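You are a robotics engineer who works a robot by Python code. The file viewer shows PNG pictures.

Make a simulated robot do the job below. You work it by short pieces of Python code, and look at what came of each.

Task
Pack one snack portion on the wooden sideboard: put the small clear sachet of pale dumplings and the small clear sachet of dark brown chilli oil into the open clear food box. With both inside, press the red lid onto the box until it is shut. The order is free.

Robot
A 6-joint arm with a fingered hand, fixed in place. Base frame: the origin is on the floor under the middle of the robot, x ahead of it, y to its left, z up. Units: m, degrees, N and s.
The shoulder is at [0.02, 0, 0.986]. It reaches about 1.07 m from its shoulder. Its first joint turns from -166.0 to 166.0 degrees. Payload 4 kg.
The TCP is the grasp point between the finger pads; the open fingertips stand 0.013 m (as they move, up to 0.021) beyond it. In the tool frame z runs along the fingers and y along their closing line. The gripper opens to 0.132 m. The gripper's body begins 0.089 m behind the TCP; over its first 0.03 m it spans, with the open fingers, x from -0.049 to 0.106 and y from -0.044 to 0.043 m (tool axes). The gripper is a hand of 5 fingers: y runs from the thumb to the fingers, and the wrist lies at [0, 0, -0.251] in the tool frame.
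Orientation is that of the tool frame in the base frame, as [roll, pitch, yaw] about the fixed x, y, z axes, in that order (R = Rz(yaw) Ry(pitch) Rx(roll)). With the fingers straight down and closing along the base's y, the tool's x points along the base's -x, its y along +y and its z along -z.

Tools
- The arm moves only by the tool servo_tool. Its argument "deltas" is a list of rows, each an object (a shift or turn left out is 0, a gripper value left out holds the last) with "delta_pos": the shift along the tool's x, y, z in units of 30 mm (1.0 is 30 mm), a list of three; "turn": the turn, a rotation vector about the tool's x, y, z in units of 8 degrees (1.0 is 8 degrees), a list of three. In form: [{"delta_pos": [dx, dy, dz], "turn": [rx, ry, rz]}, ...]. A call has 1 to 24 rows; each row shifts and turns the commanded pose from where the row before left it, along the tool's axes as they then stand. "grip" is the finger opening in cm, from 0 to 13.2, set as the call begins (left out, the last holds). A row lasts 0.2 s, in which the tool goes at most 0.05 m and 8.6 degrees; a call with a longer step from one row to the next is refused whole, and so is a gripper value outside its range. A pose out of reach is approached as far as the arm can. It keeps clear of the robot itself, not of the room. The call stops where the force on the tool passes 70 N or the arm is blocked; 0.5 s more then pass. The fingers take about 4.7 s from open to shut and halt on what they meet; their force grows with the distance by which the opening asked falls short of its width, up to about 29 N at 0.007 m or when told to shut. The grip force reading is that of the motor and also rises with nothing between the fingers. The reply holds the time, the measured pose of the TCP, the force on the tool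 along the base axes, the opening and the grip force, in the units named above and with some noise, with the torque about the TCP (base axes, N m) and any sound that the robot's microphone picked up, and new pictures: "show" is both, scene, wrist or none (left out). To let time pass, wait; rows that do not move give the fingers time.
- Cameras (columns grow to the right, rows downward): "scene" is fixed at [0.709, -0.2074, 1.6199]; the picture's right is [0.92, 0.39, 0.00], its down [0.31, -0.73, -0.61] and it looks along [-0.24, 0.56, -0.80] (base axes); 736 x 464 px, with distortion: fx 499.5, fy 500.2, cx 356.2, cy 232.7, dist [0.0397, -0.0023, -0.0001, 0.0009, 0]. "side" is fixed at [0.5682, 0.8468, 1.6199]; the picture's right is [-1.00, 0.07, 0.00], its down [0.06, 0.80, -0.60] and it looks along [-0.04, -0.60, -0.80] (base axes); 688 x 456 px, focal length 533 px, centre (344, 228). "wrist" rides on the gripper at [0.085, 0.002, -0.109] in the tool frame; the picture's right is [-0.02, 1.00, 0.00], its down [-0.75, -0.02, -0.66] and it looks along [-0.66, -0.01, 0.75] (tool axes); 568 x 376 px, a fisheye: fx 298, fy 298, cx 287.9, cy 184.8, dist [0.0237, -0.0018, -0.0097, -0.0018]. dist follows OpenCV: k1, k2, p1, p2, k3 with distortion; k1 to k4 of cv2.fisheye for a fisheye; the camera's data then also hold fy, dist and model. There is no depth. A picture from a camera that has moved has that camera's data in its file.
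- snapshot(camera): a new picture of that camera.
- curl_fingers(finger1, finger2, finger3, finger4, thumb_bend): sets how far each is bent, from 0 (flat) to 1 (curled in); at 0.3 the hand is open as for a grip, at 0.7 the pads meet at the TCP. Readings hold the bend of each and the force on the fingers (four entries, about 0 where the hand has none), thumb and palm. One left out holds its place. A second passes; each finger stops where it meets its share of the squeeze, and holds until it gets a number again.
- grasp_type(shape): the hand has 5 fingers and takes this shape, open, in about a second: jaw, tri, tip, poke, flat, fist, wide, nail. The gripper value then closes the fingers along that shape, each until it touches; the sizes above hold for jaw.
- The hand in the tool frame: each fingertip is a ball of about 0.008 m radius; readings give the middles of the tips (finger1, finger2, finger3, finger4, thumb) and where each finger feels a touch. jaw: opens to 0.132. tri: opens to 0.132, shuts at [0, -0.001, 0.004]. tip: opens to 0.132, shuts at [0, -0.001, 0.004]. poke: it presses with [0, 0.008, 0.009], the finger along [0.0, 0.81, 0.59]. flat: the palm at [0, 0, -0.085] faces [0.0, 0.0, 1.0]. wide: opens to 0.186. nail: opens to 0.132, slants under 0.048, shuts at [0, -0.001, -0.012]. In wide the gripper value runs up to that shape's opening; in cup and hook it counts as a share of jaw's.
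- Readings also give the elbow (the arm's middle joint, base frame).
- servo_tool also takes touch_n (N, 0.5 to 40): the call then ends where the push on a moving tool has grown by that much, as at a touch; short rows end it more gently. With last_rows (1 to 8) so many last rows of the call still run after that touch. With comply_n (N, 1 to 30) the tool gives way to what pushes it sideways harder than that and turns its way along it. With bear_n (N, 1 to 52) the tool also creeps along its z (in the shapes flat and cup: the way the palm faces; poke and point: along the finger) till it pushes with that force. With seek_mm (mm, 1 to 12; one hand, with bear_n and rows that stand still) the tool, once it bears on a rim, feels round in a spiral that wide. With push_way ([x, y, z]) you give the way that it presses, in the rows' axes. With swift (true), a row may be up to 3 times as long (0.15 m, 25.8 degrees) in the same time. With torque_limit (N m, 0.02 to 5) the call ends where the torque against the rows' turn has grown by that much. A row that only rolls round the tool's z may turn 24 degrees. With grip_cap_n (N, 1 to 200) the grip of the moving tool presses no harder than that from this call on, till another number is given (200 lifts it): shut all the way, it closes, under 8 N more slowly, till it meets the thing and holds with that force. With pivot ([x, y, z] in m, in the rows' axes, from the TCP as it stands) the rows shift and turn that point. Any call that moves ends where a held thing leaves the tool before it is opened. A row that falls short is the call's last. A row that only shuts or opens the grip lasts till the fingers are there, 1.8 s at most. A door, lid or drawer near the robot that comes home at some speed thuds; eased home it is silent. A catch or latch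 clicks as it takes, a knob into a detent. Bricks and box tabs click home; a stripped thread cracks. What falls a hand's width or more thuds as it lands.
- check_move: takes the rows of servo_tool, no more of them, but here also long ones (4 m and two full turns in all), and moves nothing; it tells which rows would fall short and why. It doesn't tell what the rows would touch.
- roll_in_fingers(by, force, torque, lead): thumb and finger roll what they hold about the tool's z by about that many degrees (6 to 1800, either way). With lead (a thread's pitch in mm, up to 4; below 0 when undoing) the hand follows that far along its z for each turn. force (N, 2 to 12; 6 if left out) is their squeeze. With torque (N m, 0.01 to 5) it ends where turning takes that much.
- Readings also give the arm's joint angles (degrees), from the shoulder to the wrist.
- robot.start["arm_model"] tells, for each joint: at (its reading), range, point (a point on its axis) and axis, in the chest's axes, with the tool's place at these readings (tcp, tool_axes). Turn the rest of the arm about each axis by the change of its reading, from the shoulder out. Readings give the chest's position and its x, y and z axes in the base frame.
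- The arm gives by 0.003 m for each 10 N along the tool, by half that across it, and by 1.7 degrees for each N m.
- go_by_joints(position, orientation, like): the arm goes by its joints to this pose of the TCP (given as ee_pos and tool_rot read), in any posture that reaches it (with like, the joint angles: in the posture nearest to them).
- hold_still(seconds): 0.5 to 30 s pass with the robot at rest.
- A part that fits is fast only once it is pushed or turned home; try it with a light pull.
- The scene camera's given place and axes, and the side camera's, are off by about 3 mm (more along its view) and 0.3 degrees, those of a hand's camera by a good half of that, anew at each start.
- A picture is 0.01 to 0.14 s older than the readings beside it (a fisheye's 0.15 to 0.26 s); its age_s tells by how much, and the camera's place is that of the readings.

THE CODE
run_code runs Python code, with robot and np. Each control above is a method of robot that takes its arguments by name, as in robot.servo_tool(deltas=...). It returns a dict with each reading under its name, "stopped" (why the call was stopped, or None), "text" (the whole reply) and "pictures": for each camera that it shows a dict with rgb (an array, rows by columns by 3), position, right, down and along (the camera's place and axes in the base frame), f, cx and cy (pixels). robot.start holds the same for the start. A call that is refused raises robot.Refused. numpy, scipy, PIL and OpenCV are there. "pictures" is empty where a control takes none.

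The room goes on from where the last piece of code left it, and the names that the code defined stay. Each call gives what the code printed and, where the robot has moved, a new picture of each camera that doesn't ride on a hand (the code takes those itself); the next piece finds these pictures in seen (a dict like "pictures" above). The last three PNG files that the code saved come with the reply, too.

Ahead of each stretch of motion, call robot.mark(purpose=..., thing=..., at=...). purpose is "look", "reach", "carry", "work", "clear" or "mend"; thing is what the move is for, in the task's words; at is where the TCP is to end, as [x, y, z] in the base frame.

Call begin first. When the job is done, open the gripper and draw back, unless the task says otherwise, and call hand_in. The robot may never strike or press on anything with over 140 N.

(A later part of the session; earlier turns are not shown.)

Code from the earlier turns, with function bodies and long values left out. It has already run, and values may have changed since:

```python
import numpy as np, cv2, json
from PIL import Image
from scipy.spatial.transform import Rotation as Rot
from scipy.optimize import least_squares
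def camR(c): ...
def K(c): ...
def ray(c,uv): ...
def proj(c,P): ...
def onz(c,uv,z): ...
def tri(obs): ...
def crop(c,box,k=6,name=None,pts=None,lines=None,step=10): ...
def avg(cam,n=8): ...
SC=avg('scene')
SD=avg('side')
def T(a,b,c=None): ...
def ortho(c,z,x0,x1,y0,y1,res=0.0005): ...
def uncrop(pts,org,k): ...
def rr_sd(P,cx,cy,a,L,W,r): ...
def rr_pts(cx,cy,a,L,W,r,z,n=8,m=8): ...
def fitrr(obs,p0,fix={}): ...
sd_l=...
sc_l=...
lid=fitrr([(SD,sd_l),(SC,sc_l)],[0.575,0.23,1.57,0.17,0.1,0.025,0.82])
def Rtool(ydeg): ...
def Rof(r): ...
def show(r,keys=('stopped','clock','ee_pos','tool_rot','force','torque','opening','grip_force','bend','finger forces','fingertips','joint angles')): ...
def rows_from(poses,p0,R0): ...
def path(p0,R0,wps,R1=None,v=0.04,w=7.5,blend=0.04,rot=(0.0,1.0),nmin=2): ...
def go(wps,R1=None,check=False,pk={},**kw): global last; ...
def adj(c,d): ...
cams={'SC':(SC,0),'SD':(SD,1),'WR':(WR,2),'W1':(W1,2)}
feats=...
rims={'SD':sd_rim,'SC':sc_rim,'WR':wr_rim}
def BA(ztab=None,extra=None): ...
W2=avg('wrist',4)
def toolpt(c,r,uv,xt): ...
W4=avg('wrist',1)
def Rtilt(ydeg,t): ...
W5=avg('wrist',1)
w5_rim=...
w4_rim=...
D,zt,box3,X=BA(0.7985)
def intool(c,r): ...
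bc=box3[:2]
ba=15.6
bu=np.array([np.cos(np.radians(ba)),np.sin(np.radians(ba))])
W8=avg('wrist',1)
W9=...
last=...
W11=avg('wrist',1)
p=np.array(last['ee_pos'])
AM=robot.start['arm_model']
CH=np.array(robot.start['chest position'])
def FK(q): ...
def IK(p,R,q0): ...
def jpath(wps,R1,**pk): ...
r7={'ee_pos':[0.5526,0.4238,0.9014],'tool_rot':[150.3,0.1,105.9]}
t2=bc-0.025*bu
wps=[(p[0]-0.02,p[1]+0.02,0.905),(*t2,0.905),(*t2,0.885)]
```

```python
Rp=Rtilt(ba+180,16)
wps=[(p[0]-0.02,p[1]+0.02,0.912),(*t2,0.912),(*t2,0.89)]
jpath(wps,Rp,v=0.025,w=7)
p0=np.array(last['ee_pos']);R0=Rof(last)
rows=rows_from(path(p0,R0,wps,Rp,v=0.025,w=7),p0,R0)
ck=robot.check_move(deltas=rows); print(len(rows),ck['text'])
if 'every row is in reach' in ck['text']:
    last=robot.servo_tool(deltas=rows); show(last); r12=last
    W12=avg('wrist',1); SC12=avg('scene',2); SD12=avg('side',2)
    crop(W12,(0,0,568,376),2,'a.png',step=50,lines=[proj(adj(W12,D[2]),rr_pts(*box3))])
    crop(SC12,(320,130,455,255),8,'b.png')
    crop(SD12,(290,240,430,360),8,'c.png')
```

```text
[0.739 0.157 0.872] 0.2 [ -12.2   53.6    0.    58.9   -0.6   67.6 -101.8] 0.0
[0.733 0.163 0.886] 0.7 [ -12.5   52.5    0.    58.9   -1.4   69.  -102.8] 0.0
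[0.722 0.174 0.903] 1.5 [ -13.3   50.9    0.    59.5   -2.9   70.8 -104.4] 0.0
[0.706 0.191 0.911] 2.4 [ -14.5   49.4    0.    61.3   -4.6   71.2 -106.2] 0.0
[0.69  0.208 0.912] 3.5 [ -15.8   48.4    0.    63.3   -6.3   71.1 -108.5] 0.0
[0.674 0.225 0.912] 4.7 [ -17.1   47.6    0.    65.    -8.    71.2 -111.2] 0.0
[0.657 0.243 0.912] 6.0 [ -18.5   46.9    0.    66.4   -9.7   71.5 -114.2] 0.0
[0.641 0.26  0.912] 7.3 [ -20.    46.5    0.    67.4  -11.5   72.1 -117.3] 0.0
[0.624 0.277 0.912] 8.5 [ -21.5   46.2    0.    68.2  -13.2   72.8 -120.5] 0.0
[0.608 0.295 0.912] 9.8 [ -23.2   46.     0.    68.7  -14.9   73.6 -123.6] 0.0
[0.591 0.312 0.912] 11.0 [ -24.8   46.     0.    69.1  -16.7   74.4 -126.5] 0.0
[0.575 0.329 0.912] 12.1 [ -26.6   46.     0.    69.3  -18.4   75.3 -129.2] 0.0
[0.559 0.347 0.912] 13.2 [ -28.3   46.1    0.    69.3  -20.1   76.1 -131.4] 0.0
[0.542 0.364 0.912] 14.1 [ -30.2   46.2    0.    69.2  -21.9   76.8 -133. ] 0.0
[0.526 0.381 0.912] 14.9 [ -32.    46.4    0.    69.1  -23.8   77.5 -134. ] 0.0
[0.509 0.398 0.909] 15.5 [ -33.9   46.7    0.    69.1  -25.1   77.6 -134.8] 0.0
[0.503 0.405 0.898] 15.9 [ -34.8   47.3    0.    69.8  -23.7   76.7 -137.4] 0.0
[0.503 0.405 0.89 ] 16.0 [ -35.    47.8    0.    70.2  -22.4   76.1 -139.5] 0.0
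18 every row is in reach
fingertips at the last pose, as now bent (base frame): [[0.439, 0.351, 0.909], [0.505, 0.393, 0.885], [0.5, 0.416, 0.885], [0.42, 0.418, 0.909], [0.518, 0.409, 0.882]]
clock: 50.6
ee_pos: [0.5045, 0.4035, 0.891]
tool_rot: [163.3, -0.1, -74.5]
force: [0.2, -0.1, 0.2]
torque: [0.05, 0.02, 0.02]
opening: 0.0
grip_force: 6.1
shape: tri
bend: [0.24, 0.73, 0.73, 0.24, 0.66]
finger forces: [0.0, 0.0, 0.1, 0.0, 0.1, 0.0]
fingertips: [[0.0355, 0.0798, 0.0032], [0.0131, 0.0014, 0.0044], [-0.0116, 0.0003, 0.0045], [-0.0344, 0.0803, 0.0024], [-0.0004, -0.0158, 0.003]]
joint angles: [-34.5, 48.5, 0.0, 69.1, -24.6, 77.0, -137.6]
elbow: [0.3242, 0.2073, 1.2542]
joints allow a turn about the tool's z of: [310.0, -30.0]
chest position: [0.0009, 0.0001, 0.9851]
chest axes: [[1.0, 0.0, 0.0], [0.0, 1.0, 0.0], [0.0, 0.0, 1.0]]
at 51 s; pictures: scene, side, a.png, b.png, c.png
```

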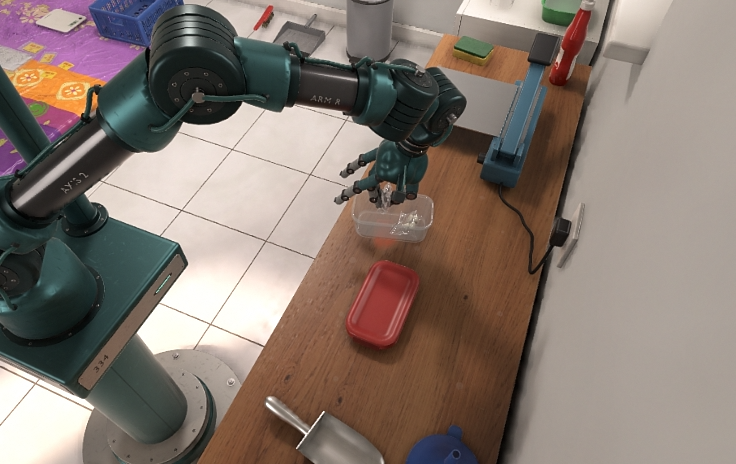

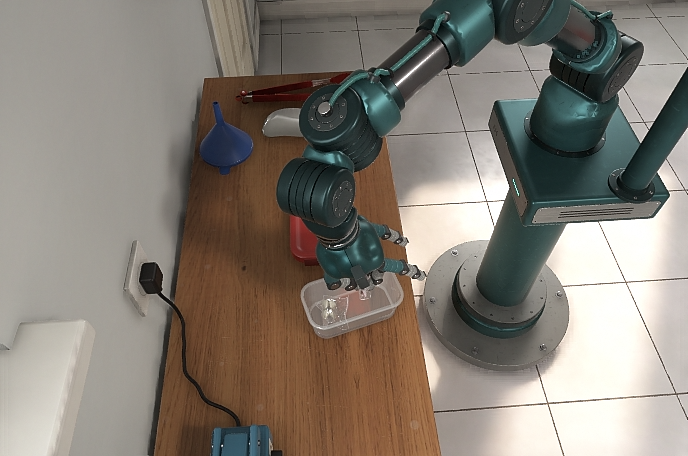

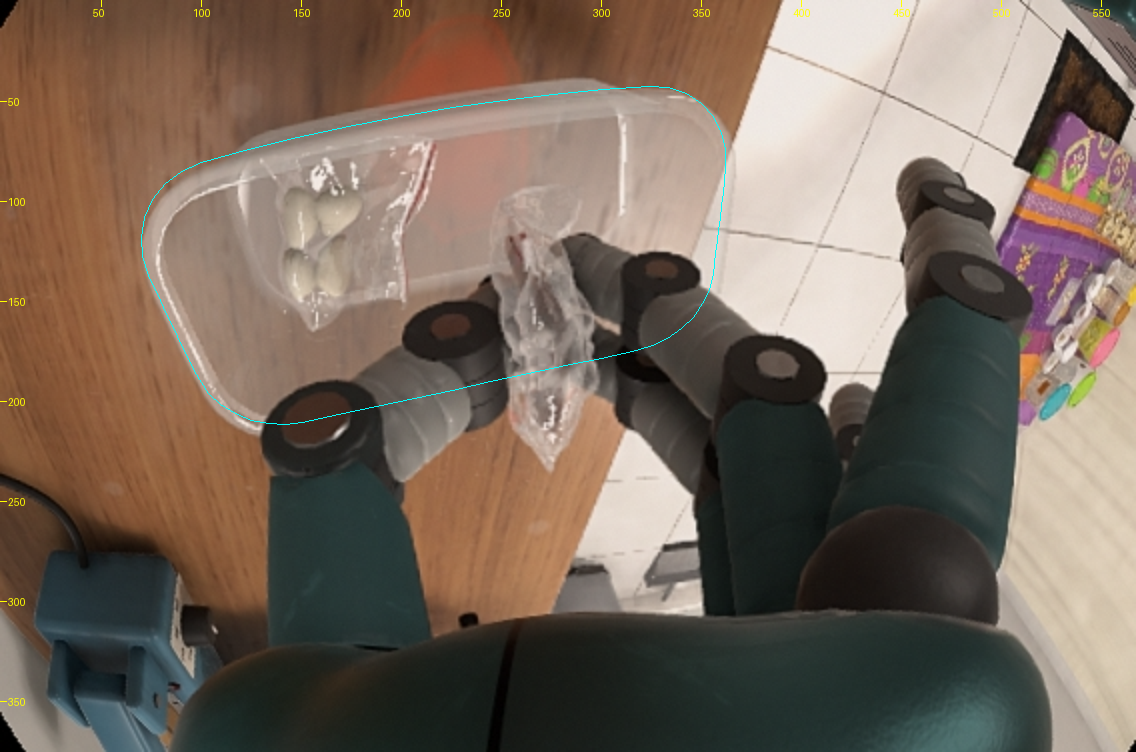

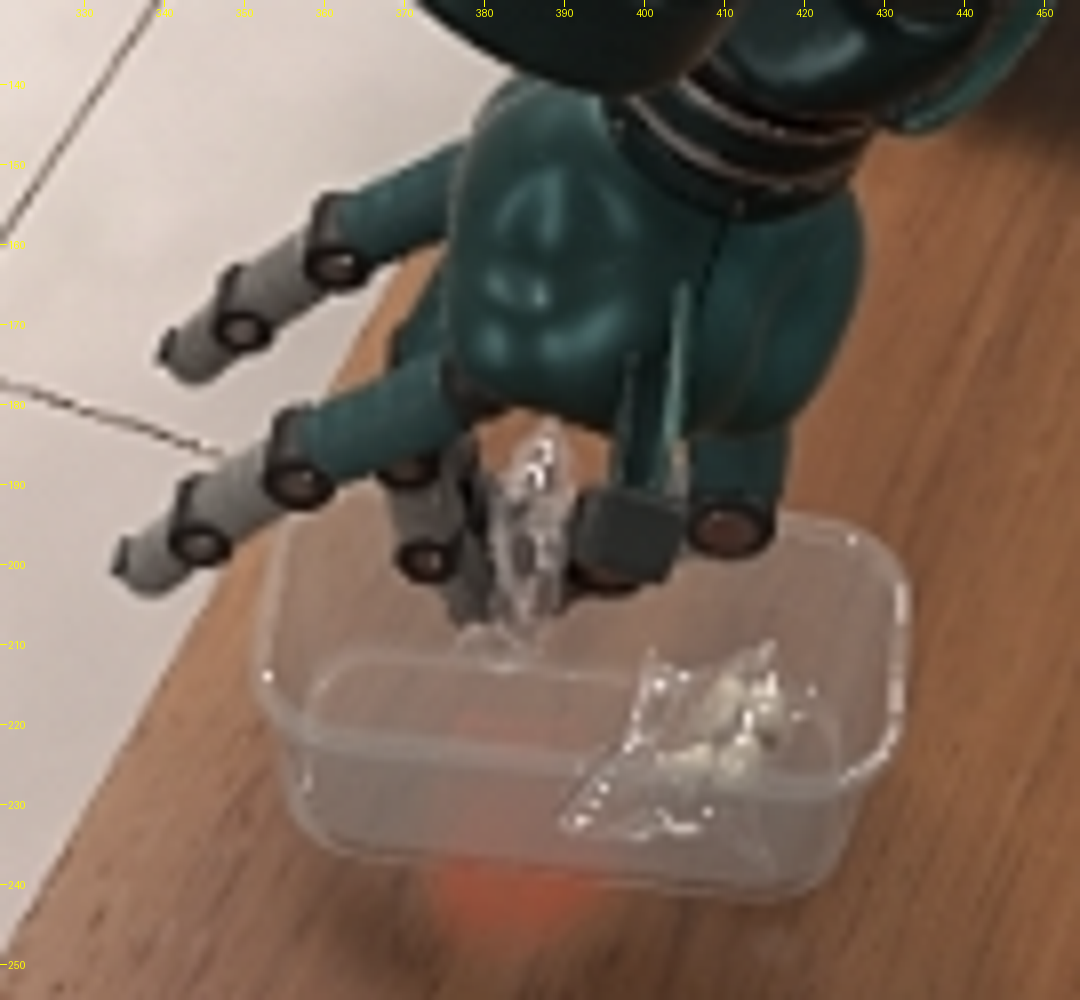

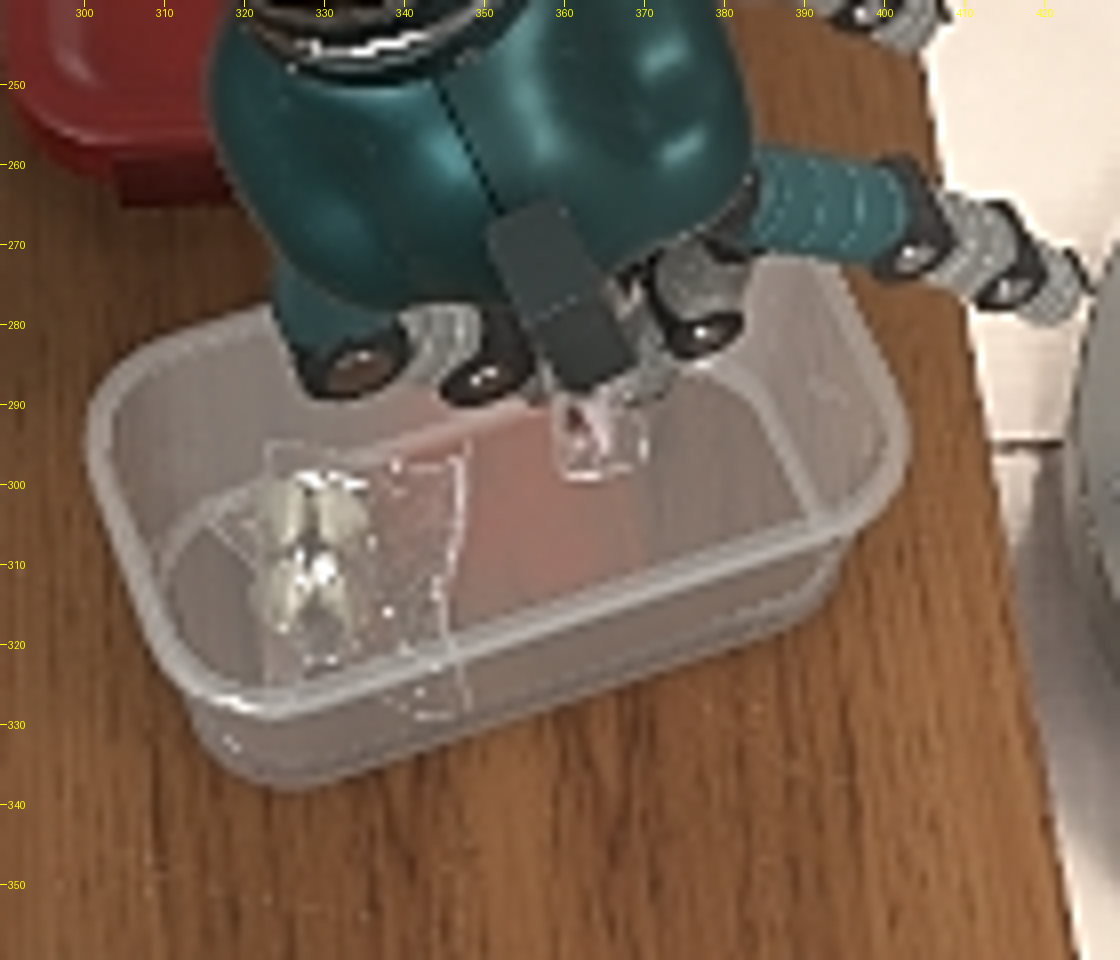

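```python
crop(W12,(60,25,380,230),4,'a.png',step=20)
w12_rim=uncrop([(158,262),(163,222),(190,190),(240,170),(330,141),(420,120),(520,102),(620,92),(672,96),(712,118),(729,160),(726,220),(718,280),(178,325),(205,385),(232,418),(255,430)],(0,0),2)
fitrr([(adj(W12,D[2]),w12_rim)],box3,{3:box3[3],4:box3[4],5:box3[5]})
fitrr([(W12,w12_rim)],box3,{3:box3[3],4:box3[4],5:box3[5]})
fitrr([(W5,w5_rim)],box3,{3:box3[3],4:box3[4],5:box3[5]})
fitrr([(W4,w4_rim)],box3,{3:box3[3],4:box3[4],5:box3[5]})
crop(W12,(60,25,380,230),4,'a.png',step=20,pts=w12_rim)
a=intool(adj(SC12,D[0]),r12); b=intool(adj(SD12,D[1]),r12); w=intool(W12,r12)
print(tri([(a,(386.5,211)),(w,(248,99))])); print(tri([(a,(377,210)),(w,(289,94))])); print(tri([(a,(388.5,182)),(w,(274,235))]))
print('finger4 joints',tri([(a,(361.7,162.3)),(b,(403.2,271))]))
```

```text
c [0.5251 0.414 ] ang 17.4 LWr [0.1578 0.0853 0.0246] z 0.857 rms 0.00097
c [0.5257 0.4092] ang 17.53 LWr [0.1578 0.0853 0.0246] z 0.8582 rms 0.00095
c [0.5265 0.4168] ang 15.84 LWr [0.1578 0.0853 0.0246] z 0.8586 rms 0.00035
c [0.5229 0.4106] ang 13.06 LWr [0.1578 0.0853 0.0246] z 0.8575 rms 0.0008
(array([ 0.03579486, -0.0132244 , -0.00446485]), [array([-0.1, -0.1]), array([-0.8, -0.2])])
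(array([0.0335152 , 0.00286559, 0.00362003]), [array([0.1, 0.1]), array([0.7, 0.4])])
(array([-0.01724272, -0.0047395 , -0.02635468]), [array([ 0.1, -0.1]), array([ 0.4, -0.4])])
finger4 joints (array([-0.03659943,  0.05623325, -0.03586275]), [array([-0.4, -0.2]), array([-0.6,  0.2])])
at 51 s; pictures: a.png
```

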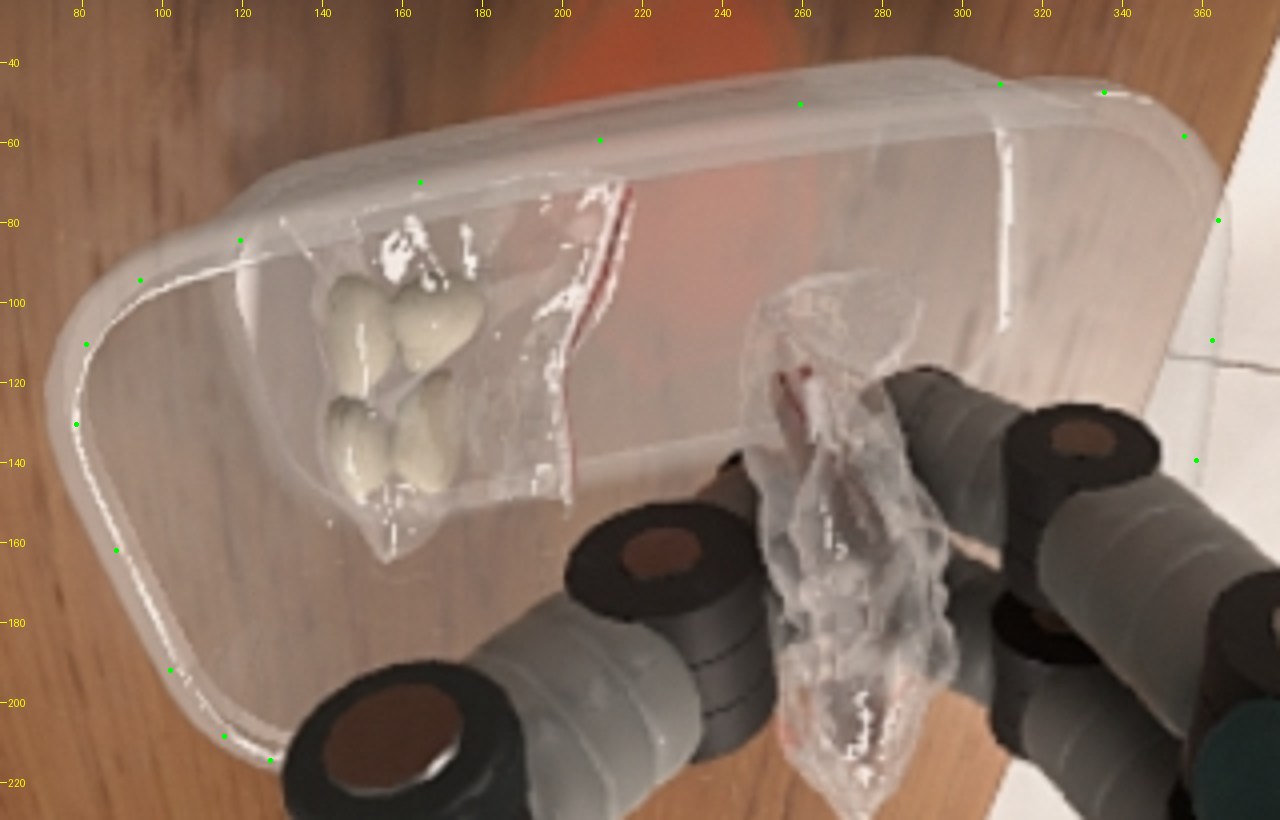

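```python
bc=np.array([0.526,0.413]); ba=16.0; bu=np.array([np.cos(np.radians(ba)),np.sin(np.radians(ba))]); bn=np.array([-bu[1],bu[0]])
t2=bc-0.025*bu+0.002*bn
go([(*t2,0.87),(*t2,0.834)],Rtilt(ba+180,16.5),pk=dict(v=0.008))
W13=avg('wrist',1); SC13=avg('scene',2); SD13=avg('side',2)
crop(W13,(0,0,568,376),2,'a.png',step=50)
crop(SC13,(320,130,455,255),8,'b.png')
crop(SD13,(290,240,430,360),8,'c.png')
```

```text
clock: 53.2
ee_pos: [0.5012, 0.4099, 0.8325]
tool_rot: [163.9, 0.1, -74.1]
force: [0.0, 0.1, -0.2]
torque: [0.03, 0.04, 0.0]
opening: 0.0
grip_force: 6.4
shape: tri
bend: [0.24, 0.73, 0.73, 0.24, 0.66]
finger forces: [0.0, 0.0, 0.0, 0.0, 0.1, 0.0]
fingertips: [[0.0355, 0.0798, 0.0032], [0.0131, 0.0014, 0.0044], [-0.0116, 0.0003, 0.0045], [-0.0344, 0.0803, 0.0024], [-0.0004, -0.0158, 0.003]]
joint angles: [-36.0, 51.3, 0.0, 72.6, -16.9, 70.4, -144.6]
elbow: [0.3292, 0.2239, 1.239]
joints allow a turn about the tool's z of: [310.0, -20.0]
chest position: [0.0009, 0.0001, 0.9851]
chest axes: [[1.0, 0.0, 0.0], [0.0, 1.0, 0.0], [0.0, 0.0, 1.0]]
at 53 s; pictures: scene, side, a.png, b.png, c.png
```

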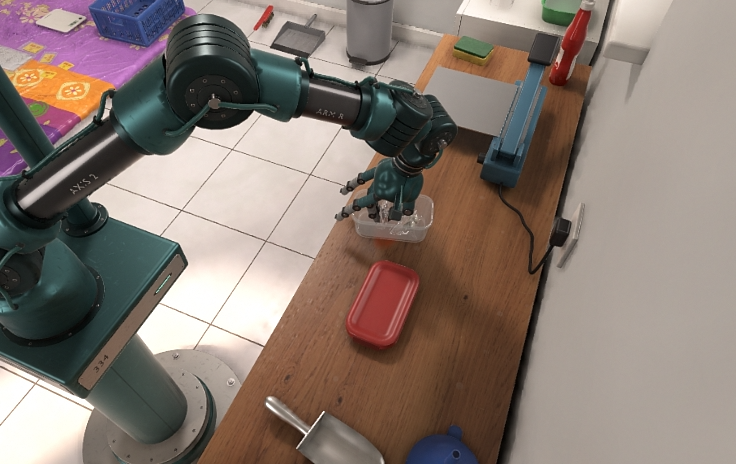

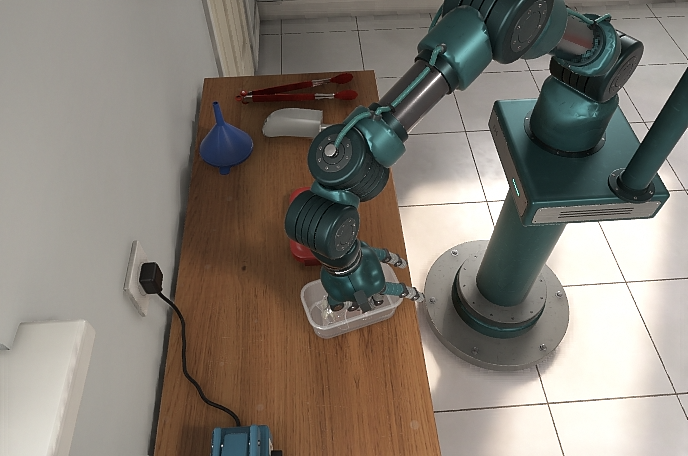

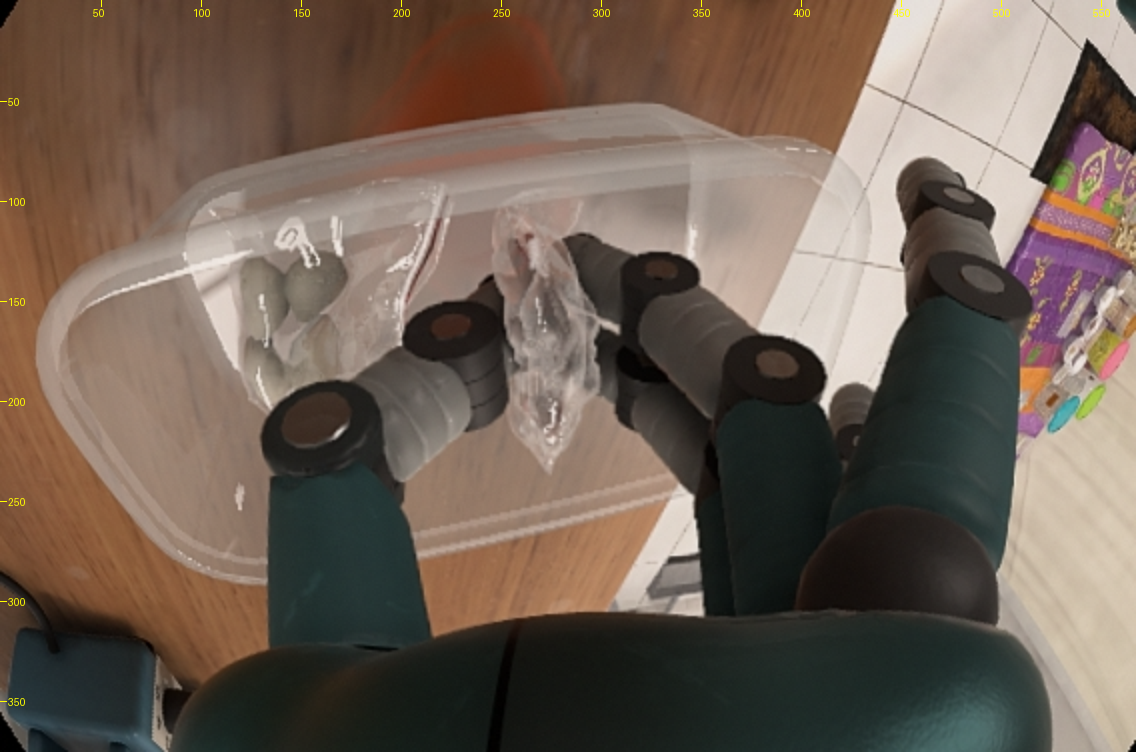

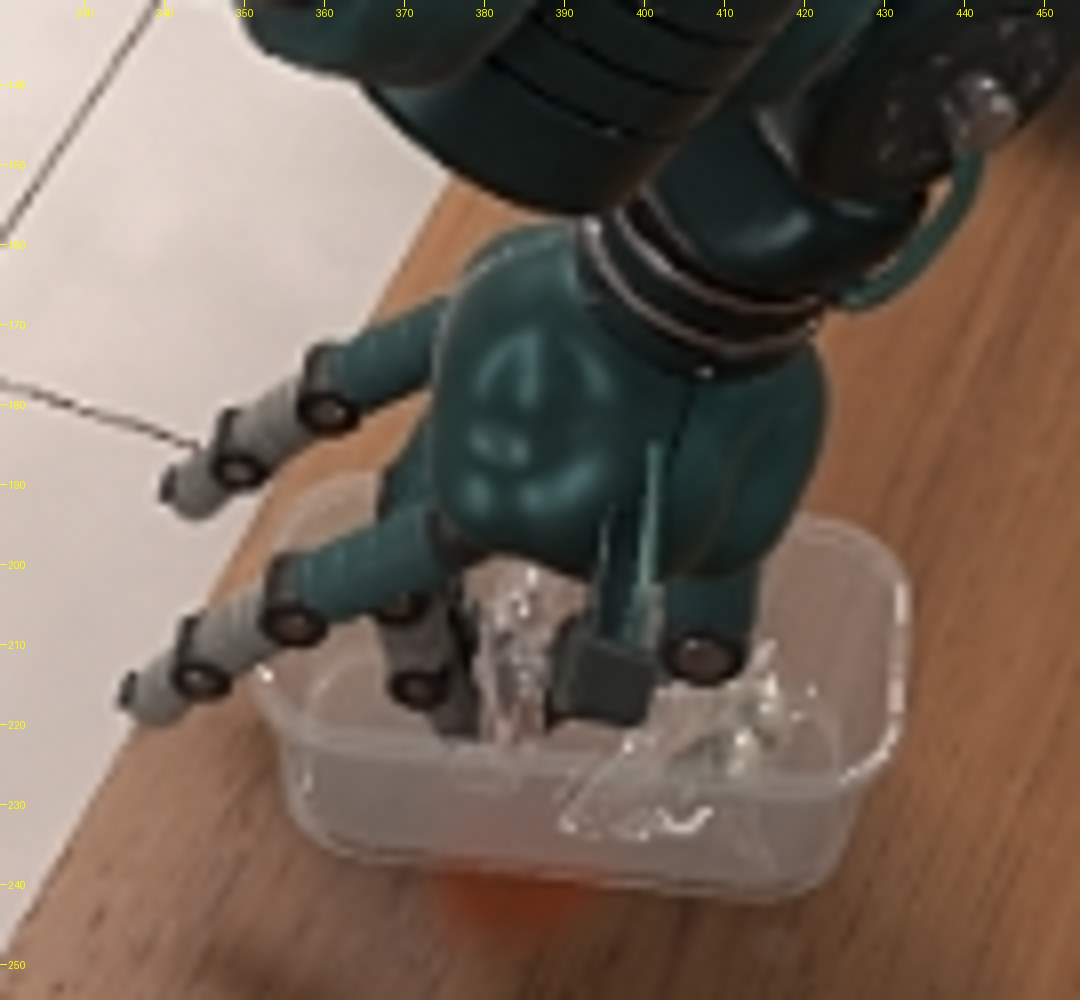

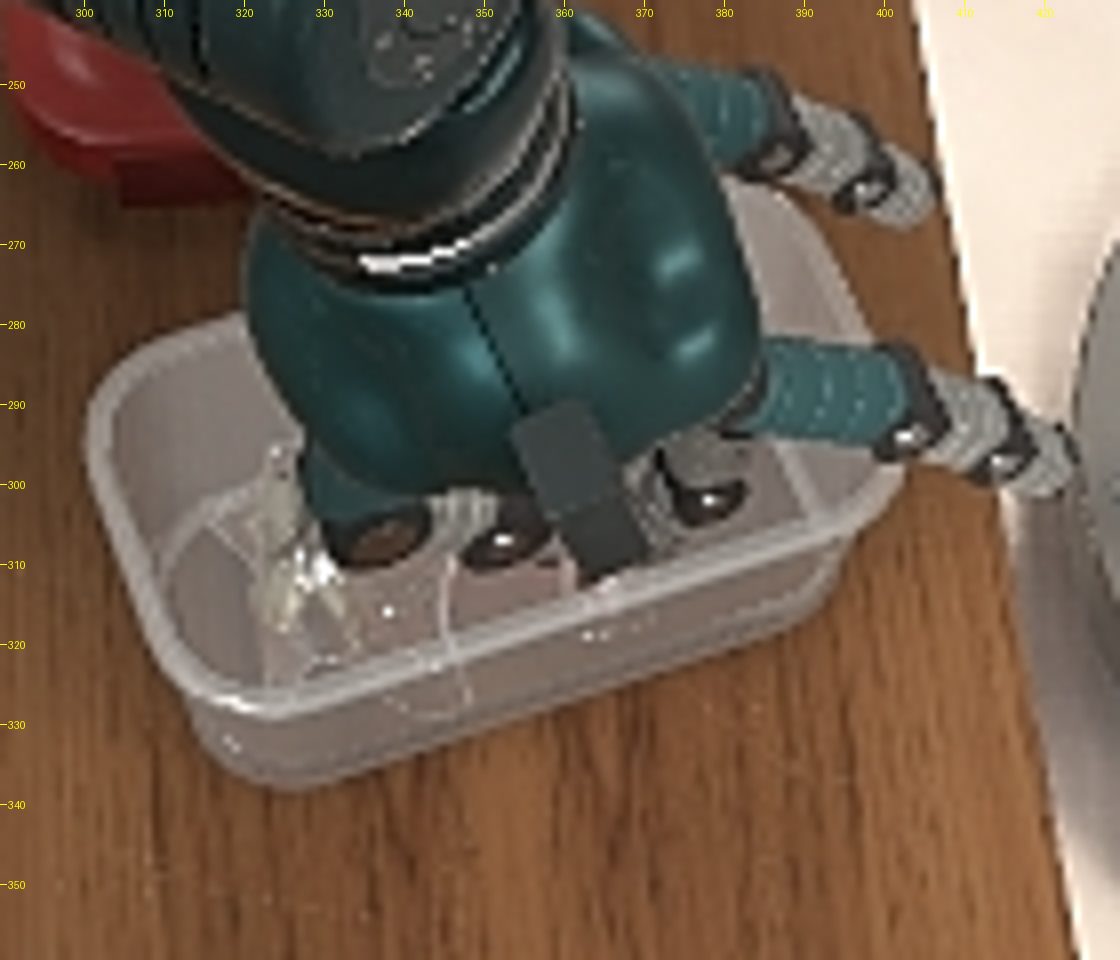

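```python
p=np.array(last['ee_pos'])
robot.mark(purpose='clear',thing='sachet of dark brown chilli oil',at=[p[0],p[1],0.905])
last=robot.servo_tool(deltas=[{}],grip=4.0,grip_cap_n=10); show(last)
W14=avg('wrist',1); crop(W14,(0,0,568,376),2,'a.png',step=50)
go([p+[0.003,0.001,0.072]],pk=dict(v=0.014)); r15=last
W15=avg('wrist',1); SC15=avg('scene',2)
crop(W15,(0,0,568,376),2,'b.png',step=50)
crop(SC15,(320,130,455,255),8,'c.png')
```

```text
clock: 54.3
ee_pos: [0.5012, 0.4098, 0.8325]
tool_rot: [163.9, 0.2, -74.1]
force: [-0.4, -0.6, -0.9]
mean force: [-0.15, 0.45, -0.1]
torque: [0.03, 0.01, -0.02]
opening: 0.0399
grip_force: 0.0
shape: tri
bend: [0.03, 0.58, 0.58, 0.03, 0.58]
finger forces: [0.0, 0.0, 0.0, 0.0, 0.1, 0.0]
fingertips: [[0.0354, 0.1003, -0.0114], [0.0122, 0.0274, 0.0046], [-0.0117, 0.0281, 0.0054], [-0.0346, 0.1001, -0.0112], [-0.0006, -0.0298, 0.0025]]
joint angles: [-36.0, 51.3, 0.0, 72.6, -16.9, 70.4, -144.6]
elbow: [0.3292, 0.2239, 1.239]
joints allow a turn about the tool's z of: [310.0, -20.0]
chest position: [0.0009, 0.0001, 0.9851]
chest axes: [[1.0, 0.0, 0.0], [0.0, 1.0, 0.0], [0.0, 0.0, 1.0]]
clock: 56.2
ee_pos: [0.5053, 0.4108, 0.9047]
tool_rot: [164.0, 0.1, -74.2]
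force: [-0.1, -0.1, -0.6]
torque: [0.0, -0.03, -0.01]
opening: 0.0402
grip_force: 0.1
shape: tri
bend: [0.01, 0.58, 0.58, 0.01, 0.58]
finger forces: [0.0, 0.1, 0.0, 0.1, 0.0, 0.0]
fingertips: [[0.035, 0.1031, -0.0116], [0.0122, 0.0274, 0.0046], [-0.0117, 0.0281, 0.0054], [-0.0343, 0.1025, -0.0117], [-0.0006, -0.0298, 0.0025]]
joint angles: [-34.7, 48.5, 0.0, 66.6, -28.0, 78.9, -134.4]
elbow: [0.3236, 0.2108, 1.2593]
joints allow a turn about the tool's z of: [310.0, -40.0]
chest position: [0.0009, 0.0001, 0.9851]
chest axes: [[1.0, 0.0, 0.0], [0.0, 1.0, 0.0], [0.0, 0.0, 1.0]]
at 56 s; pictures: scene, side, a.png, b.png, c.png
```

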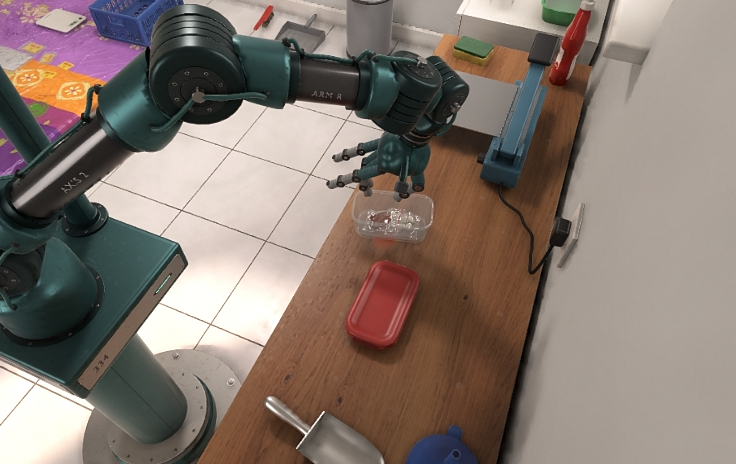

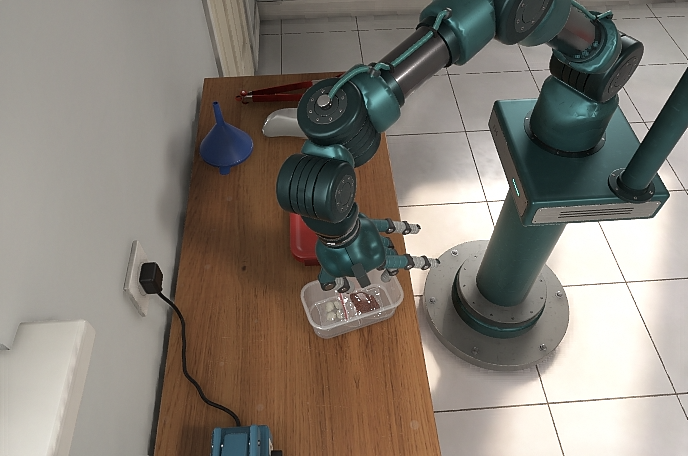

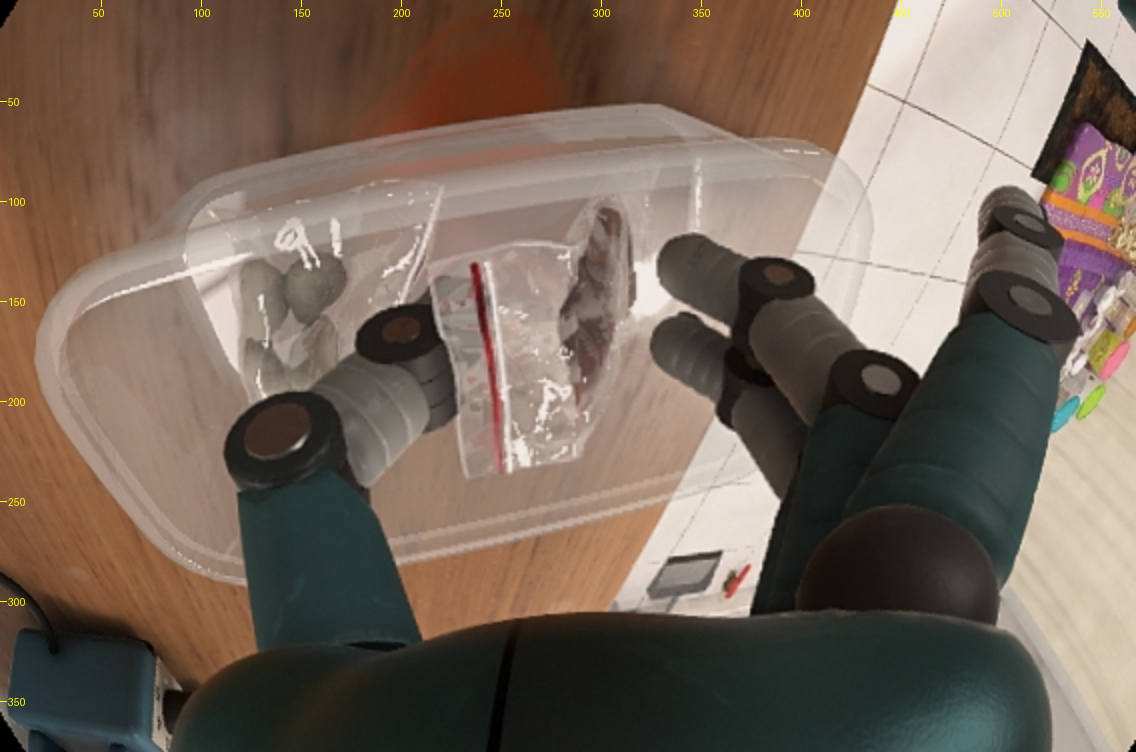

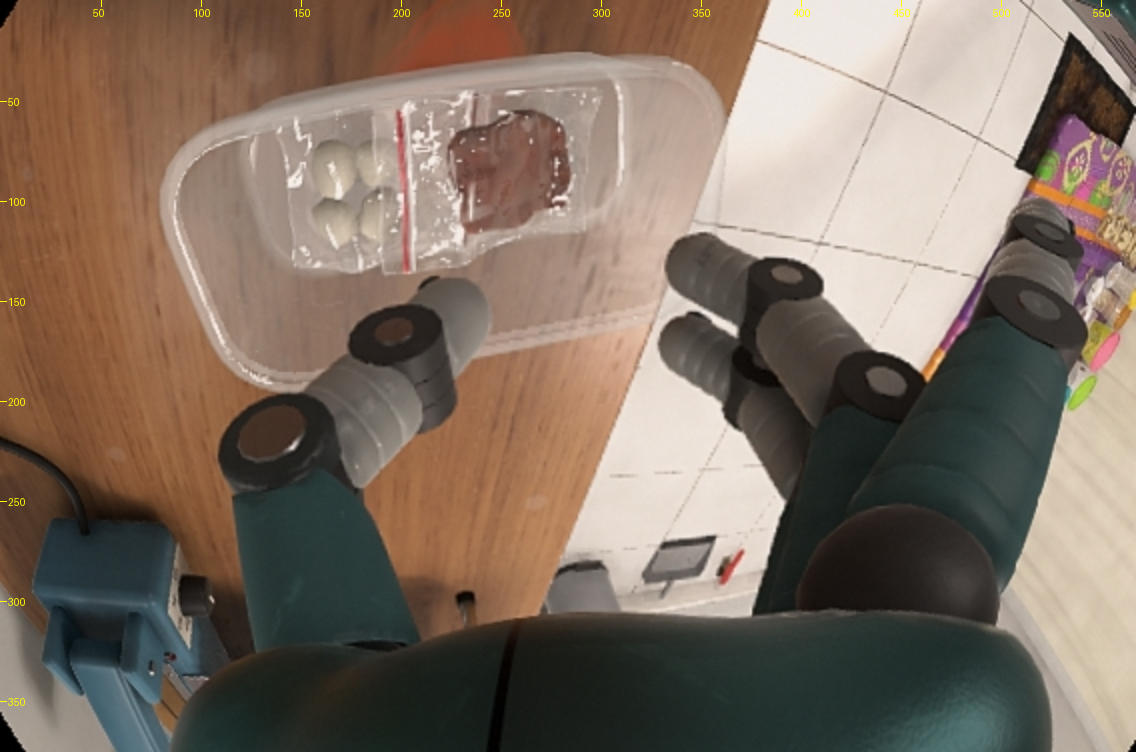

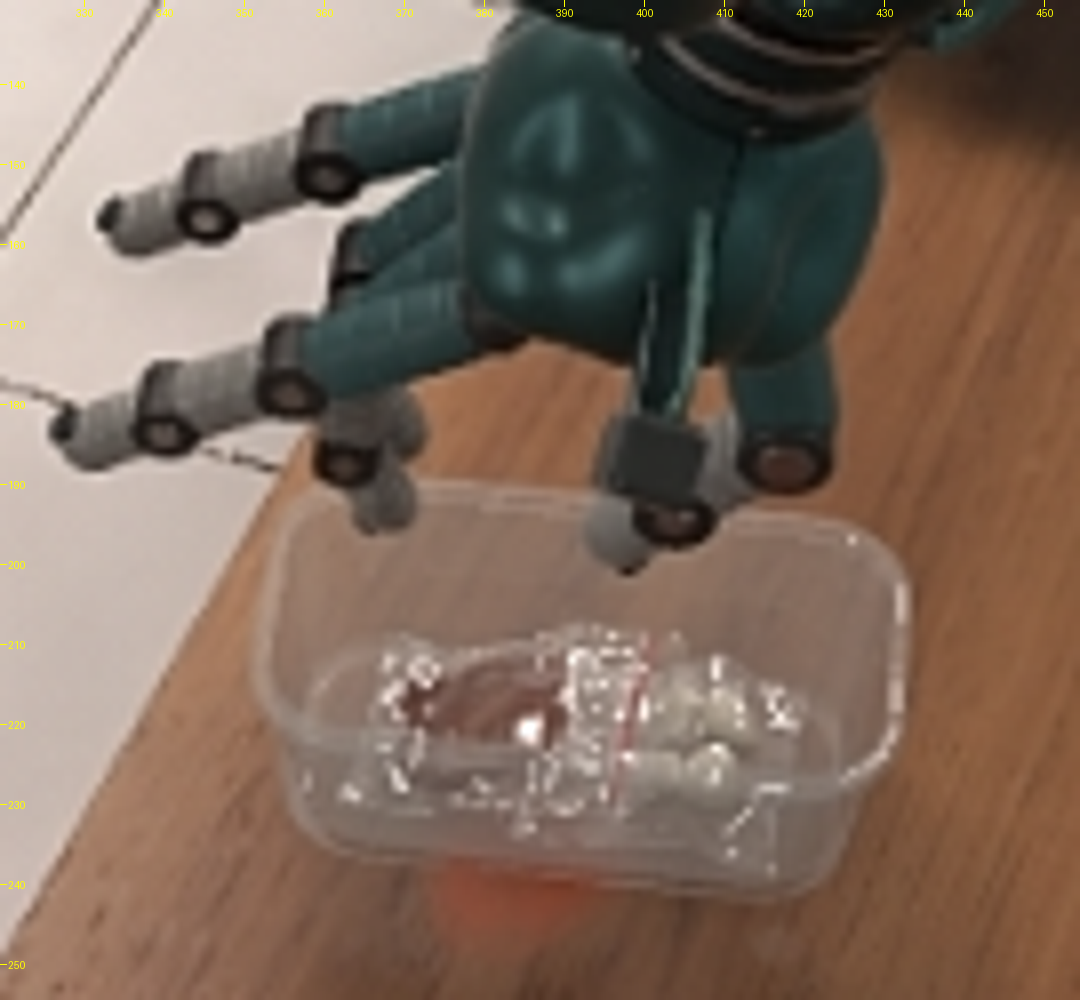

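```python
w12_rim=uncrop([(63,410),(75,345),(135,283),(240,238),(420,183),(600,143),(800,114),(1000,100),(1090,97),(1170,125),(1215,200),(1212,340),(1198,460),(108,555),(165,672),(222,738),(268,762)],(60,25),4)
cams['W12']=(W12,2); rims['W12']=w12_rim
cams['W2']=(W2,2)
for i,uv in zip((5,6,7,8),((381,107.5),(363.3,200.3),(211.3,207.8),(189.8,108))): feats[i][1]['W2']=uv
cams['W9']=(W9,2)
for a,b,c in [((436.7,351.7),(253.5,208.7),(358.5,65)),((470.3,351.7),(226,220.6),(351,146.5)),((479,401.3),(210.3,191.2),(226,151)),((441.8,401),(238.6,180),(212,68))]:
    feats.append((0,{'SC':a,'SD':b,'W9':c}))
feats[0][1]['W9']=(479.5,151.5)
D,zt,box4,X=BA(0.7985)
SCa,SDa=adj(SC,D[0]),adj(SD,D[1])
lid=fitrr([(SDa,sd_l),(SCa,sc_l)],lid)
lc=lid[:2]; la=np.degrees(lid[2])
robot.mark(purpose='reach',thing='red lid',at=[lc[0],lc[1],0.822])
wps=[(*lc,0.925),(*lc,0.885)]
p0=np.array(last['ee_pos']);R0=Rof(last)
rows=rows_from(path(p0,R0,wps,Rtool(la+90),v=0.022,rot=(0,0.7)),p0,R0)
ck=robot.check_move(deltas=rows); print(len(rows),ck['text'])
if 'every row is in reach' in ck['text']:
    last=robot.servo_tool(deltas=rows,grip=13.2); show(last)
    last=robot.grasp_type(shape='jaw'); show(last); r16=last
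    W16=avg('wrist',3); SC16=avg('scene',6); SD16=avg('side',6)
    w=adj(W16,D[2])
    crop(W16,(0,0,568,376),2,'a.png',step=50,lines=[proj(w,rr_pts(*box4)),proj(w,rr_pts(*lid))])
    crop(SD16,(280,240,420,360),8,'b.png',lines=[proj(SDa,rr_pts(*box4))])
```

```text
chi2 112.6824445172099 167 
cam [[ 0.5 -0.3 -0.2  0.3  0.3  1. ]
 [-0.3 -0.2  0.8  0.6  0.  -0.6]
 [-0.8  1.2  0.6  1.6 -1.1 -1.3]] 
zt 0.7989 0.0005 box [0.5262 0.4127 0.2732 0.1583 0.0853 0.025  0.8577] 15.655425881717914 [0.0003 0.0003 0.0041 0.0005 0.0004 0.0008 0.0006]
c [0.5797 0.229 ] ang 90.12 LWr [0.1705 0.0966 0.0295] z 0.824 rms 0.0007
13 every row is in reach
fingertips at the last pose, as now bent (base frame): [[0.477, 0.194, 0.898], [0.552, 0.217, 0.881], [0.551, 0.241, 0.881], [0.476, 0.264, 0.897], [0.609, 0.23, 0.883]]
clock: 59.4
ee_pos: [0.5794, 0.231, 0.8837]
tool_rot: [180.0, -0.2, -89.7]
force: [0.7, 1.0, -0.5]
torque: [-0.05, 0.0, 0.01]
opening: 0.1318
grip_force: 0.0
shape: tri
bend: [0.01, 0.3, 0.3, 0.01, 0.3]
finger forces: [0.0, 0.0, 0.1, 0.0, 0.0, 0.0]
fingertips: [[0.035, 0.1031, -0.0116], [0.0122, 0.0734, 0.006], [-0.0124, 0.0744, 0.0048], [-0.0343, 0.1025, -0.0117], [0.0004, -0.0762, 0.0031]]
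joint angles: [-22.4, 36.3, 0.0, 92.7, 0.2, 51.1, -158.1]
elbow: [0.2981, 0.1147, 1.327]
joints allow a turn about the tool's z of: [330.0, -10.0]
chest position: [0.0009, 0.0001, 0.9851]
chest axes: [[1.0, 0.0, 0.0], [0.0, 1.0, 0.0], [0.0, 0.0, 1.0]]
clock: 60.3
ee_pos: [0.5796, 0.2311, 0.884]
tool_rot: [-179.9, -0.1, -89.7]
force: [0.6, -0.8, 0.9]
torque: [0.02, 0.05, 0.0]
opening: 0.1318
grip_force: 0.1
shape: jaw
bend: [0.28, 0.3, 0.3, 0.28, 0.26]
finger forces: [0.0, 0.0, 0.0, 0.1, 0.0, 0.1]
fingertips: [[0.035, 0.0765, 0.005], [0.0122, 0.0734, 0.006], [-0.0124, 0.0744, 0.0048], [-0.0353, 0.0759, 0.0046], [0.0004, -0.0762, 0.0031]]
joint angles: [-22.4, 36.3, 0.0, 92.7, 0.3, 51.0, -158.1]
elbow: [0.2981, 0.1147, 1.327]
chest position: [0.0009, 0.0001, 0.9851]
chest axes: [[1.0, 0.0, 0.0], [0.0, 1.0, 0.0], [0.0, 0.0, 1.0]]
at 60 s; pictures: scene, side, a.png, b.png
```

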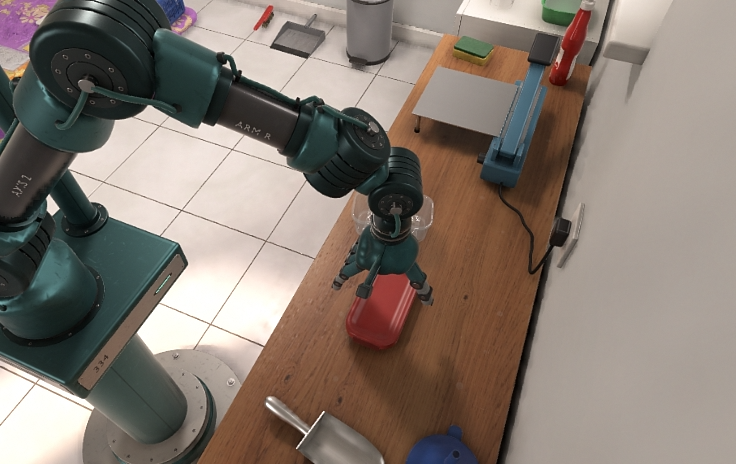

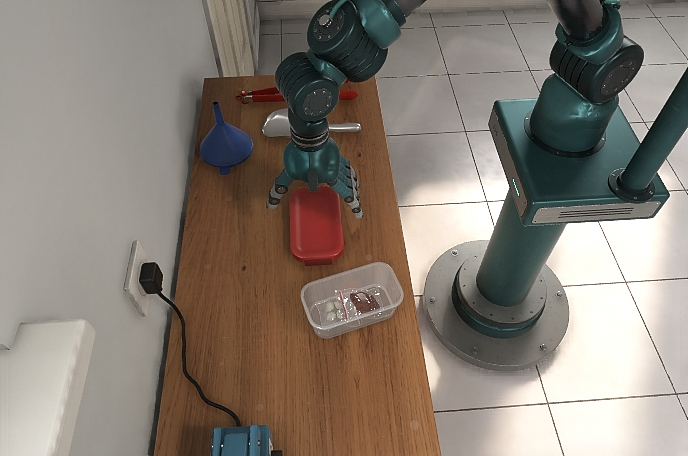

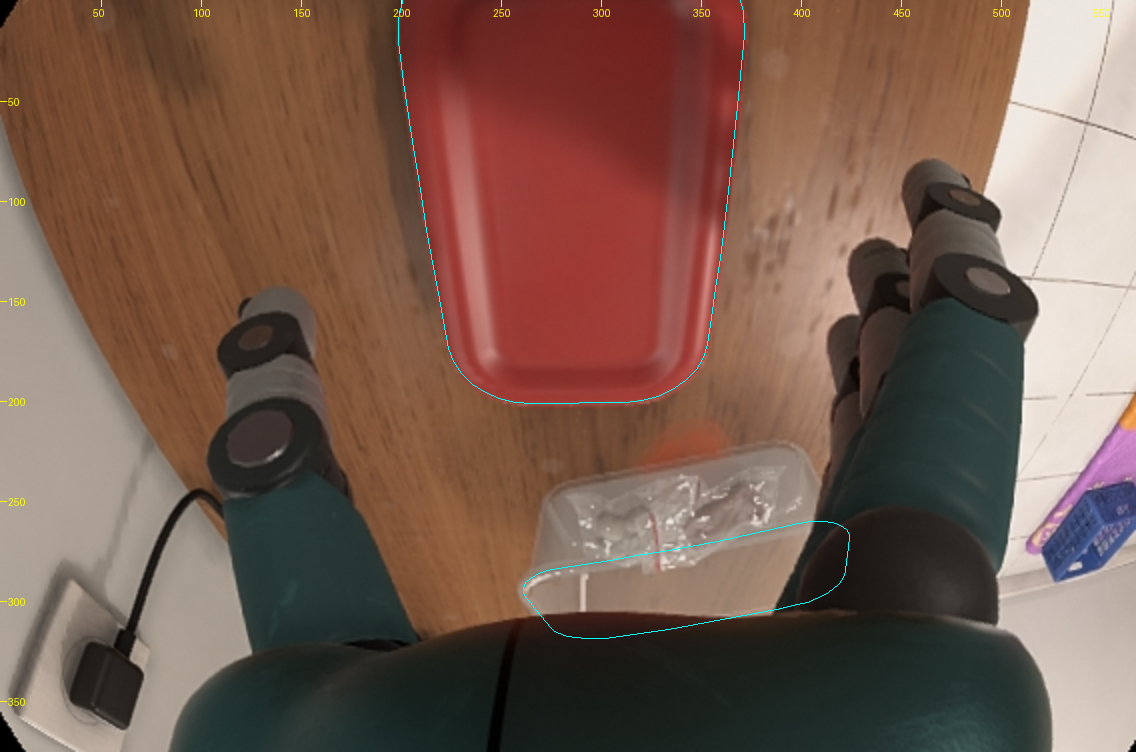

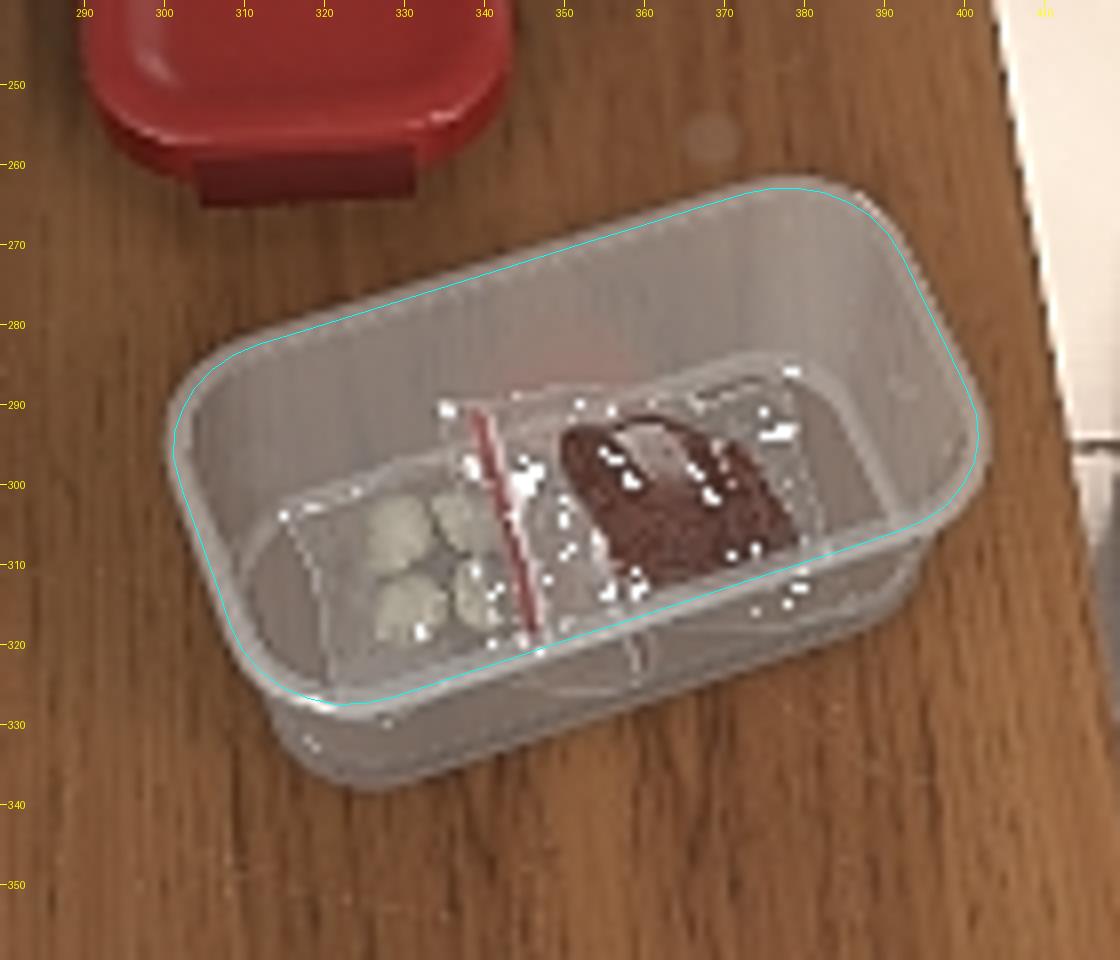

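```python
def lidat(z,p=None):
    q=np.array(lid if p is None else p); q[6]=z; return rr_pts(*q)
crop(SD,(283,230,350,272),18,'a.png',lines=[proj(SDa,lidat(z)) for z in(0.824,0.809)])
w=adj(W8,D[2]); crop(W8,(175,190,300,325),8,'b.png',lines=[proj(w,lidat(z)) for z in(0.824,0.809)])
w=adj(W9,D[2]); a=crop(W9,(460,0,568,85),6,None,lines=[proj(w,lidat(z)) for z in(0.824,0.809)])
w=adj(W4,D[2]); b=crop(W4,(0,160,90,250),6,None,lines=[proj(w,lidat(z)) for z in(0.824,0.809)])
im=Image.new('RGB',(a.width+b.width,max(a.height,b.height))); im.paste(a,(0,0)); im.paste(b,(a.width,0)); im.save('c.png')
print(onz(SDa,[(304.3,265.3),(331.5,264.2)],0.799),onz(SDa,[(303.6,259),(331.3,257.5)],0.82))
```

```text
[[0.60379211 0.31343707 0.799     ]
 [0.55421254 0.31479356 0.799     ]] [[0.60375147 0.31356586 0.82      ]
 [0.55409018 0.31408977 0.82      ]]
at 60 s; pictures: a.png, b.png, c.png
```

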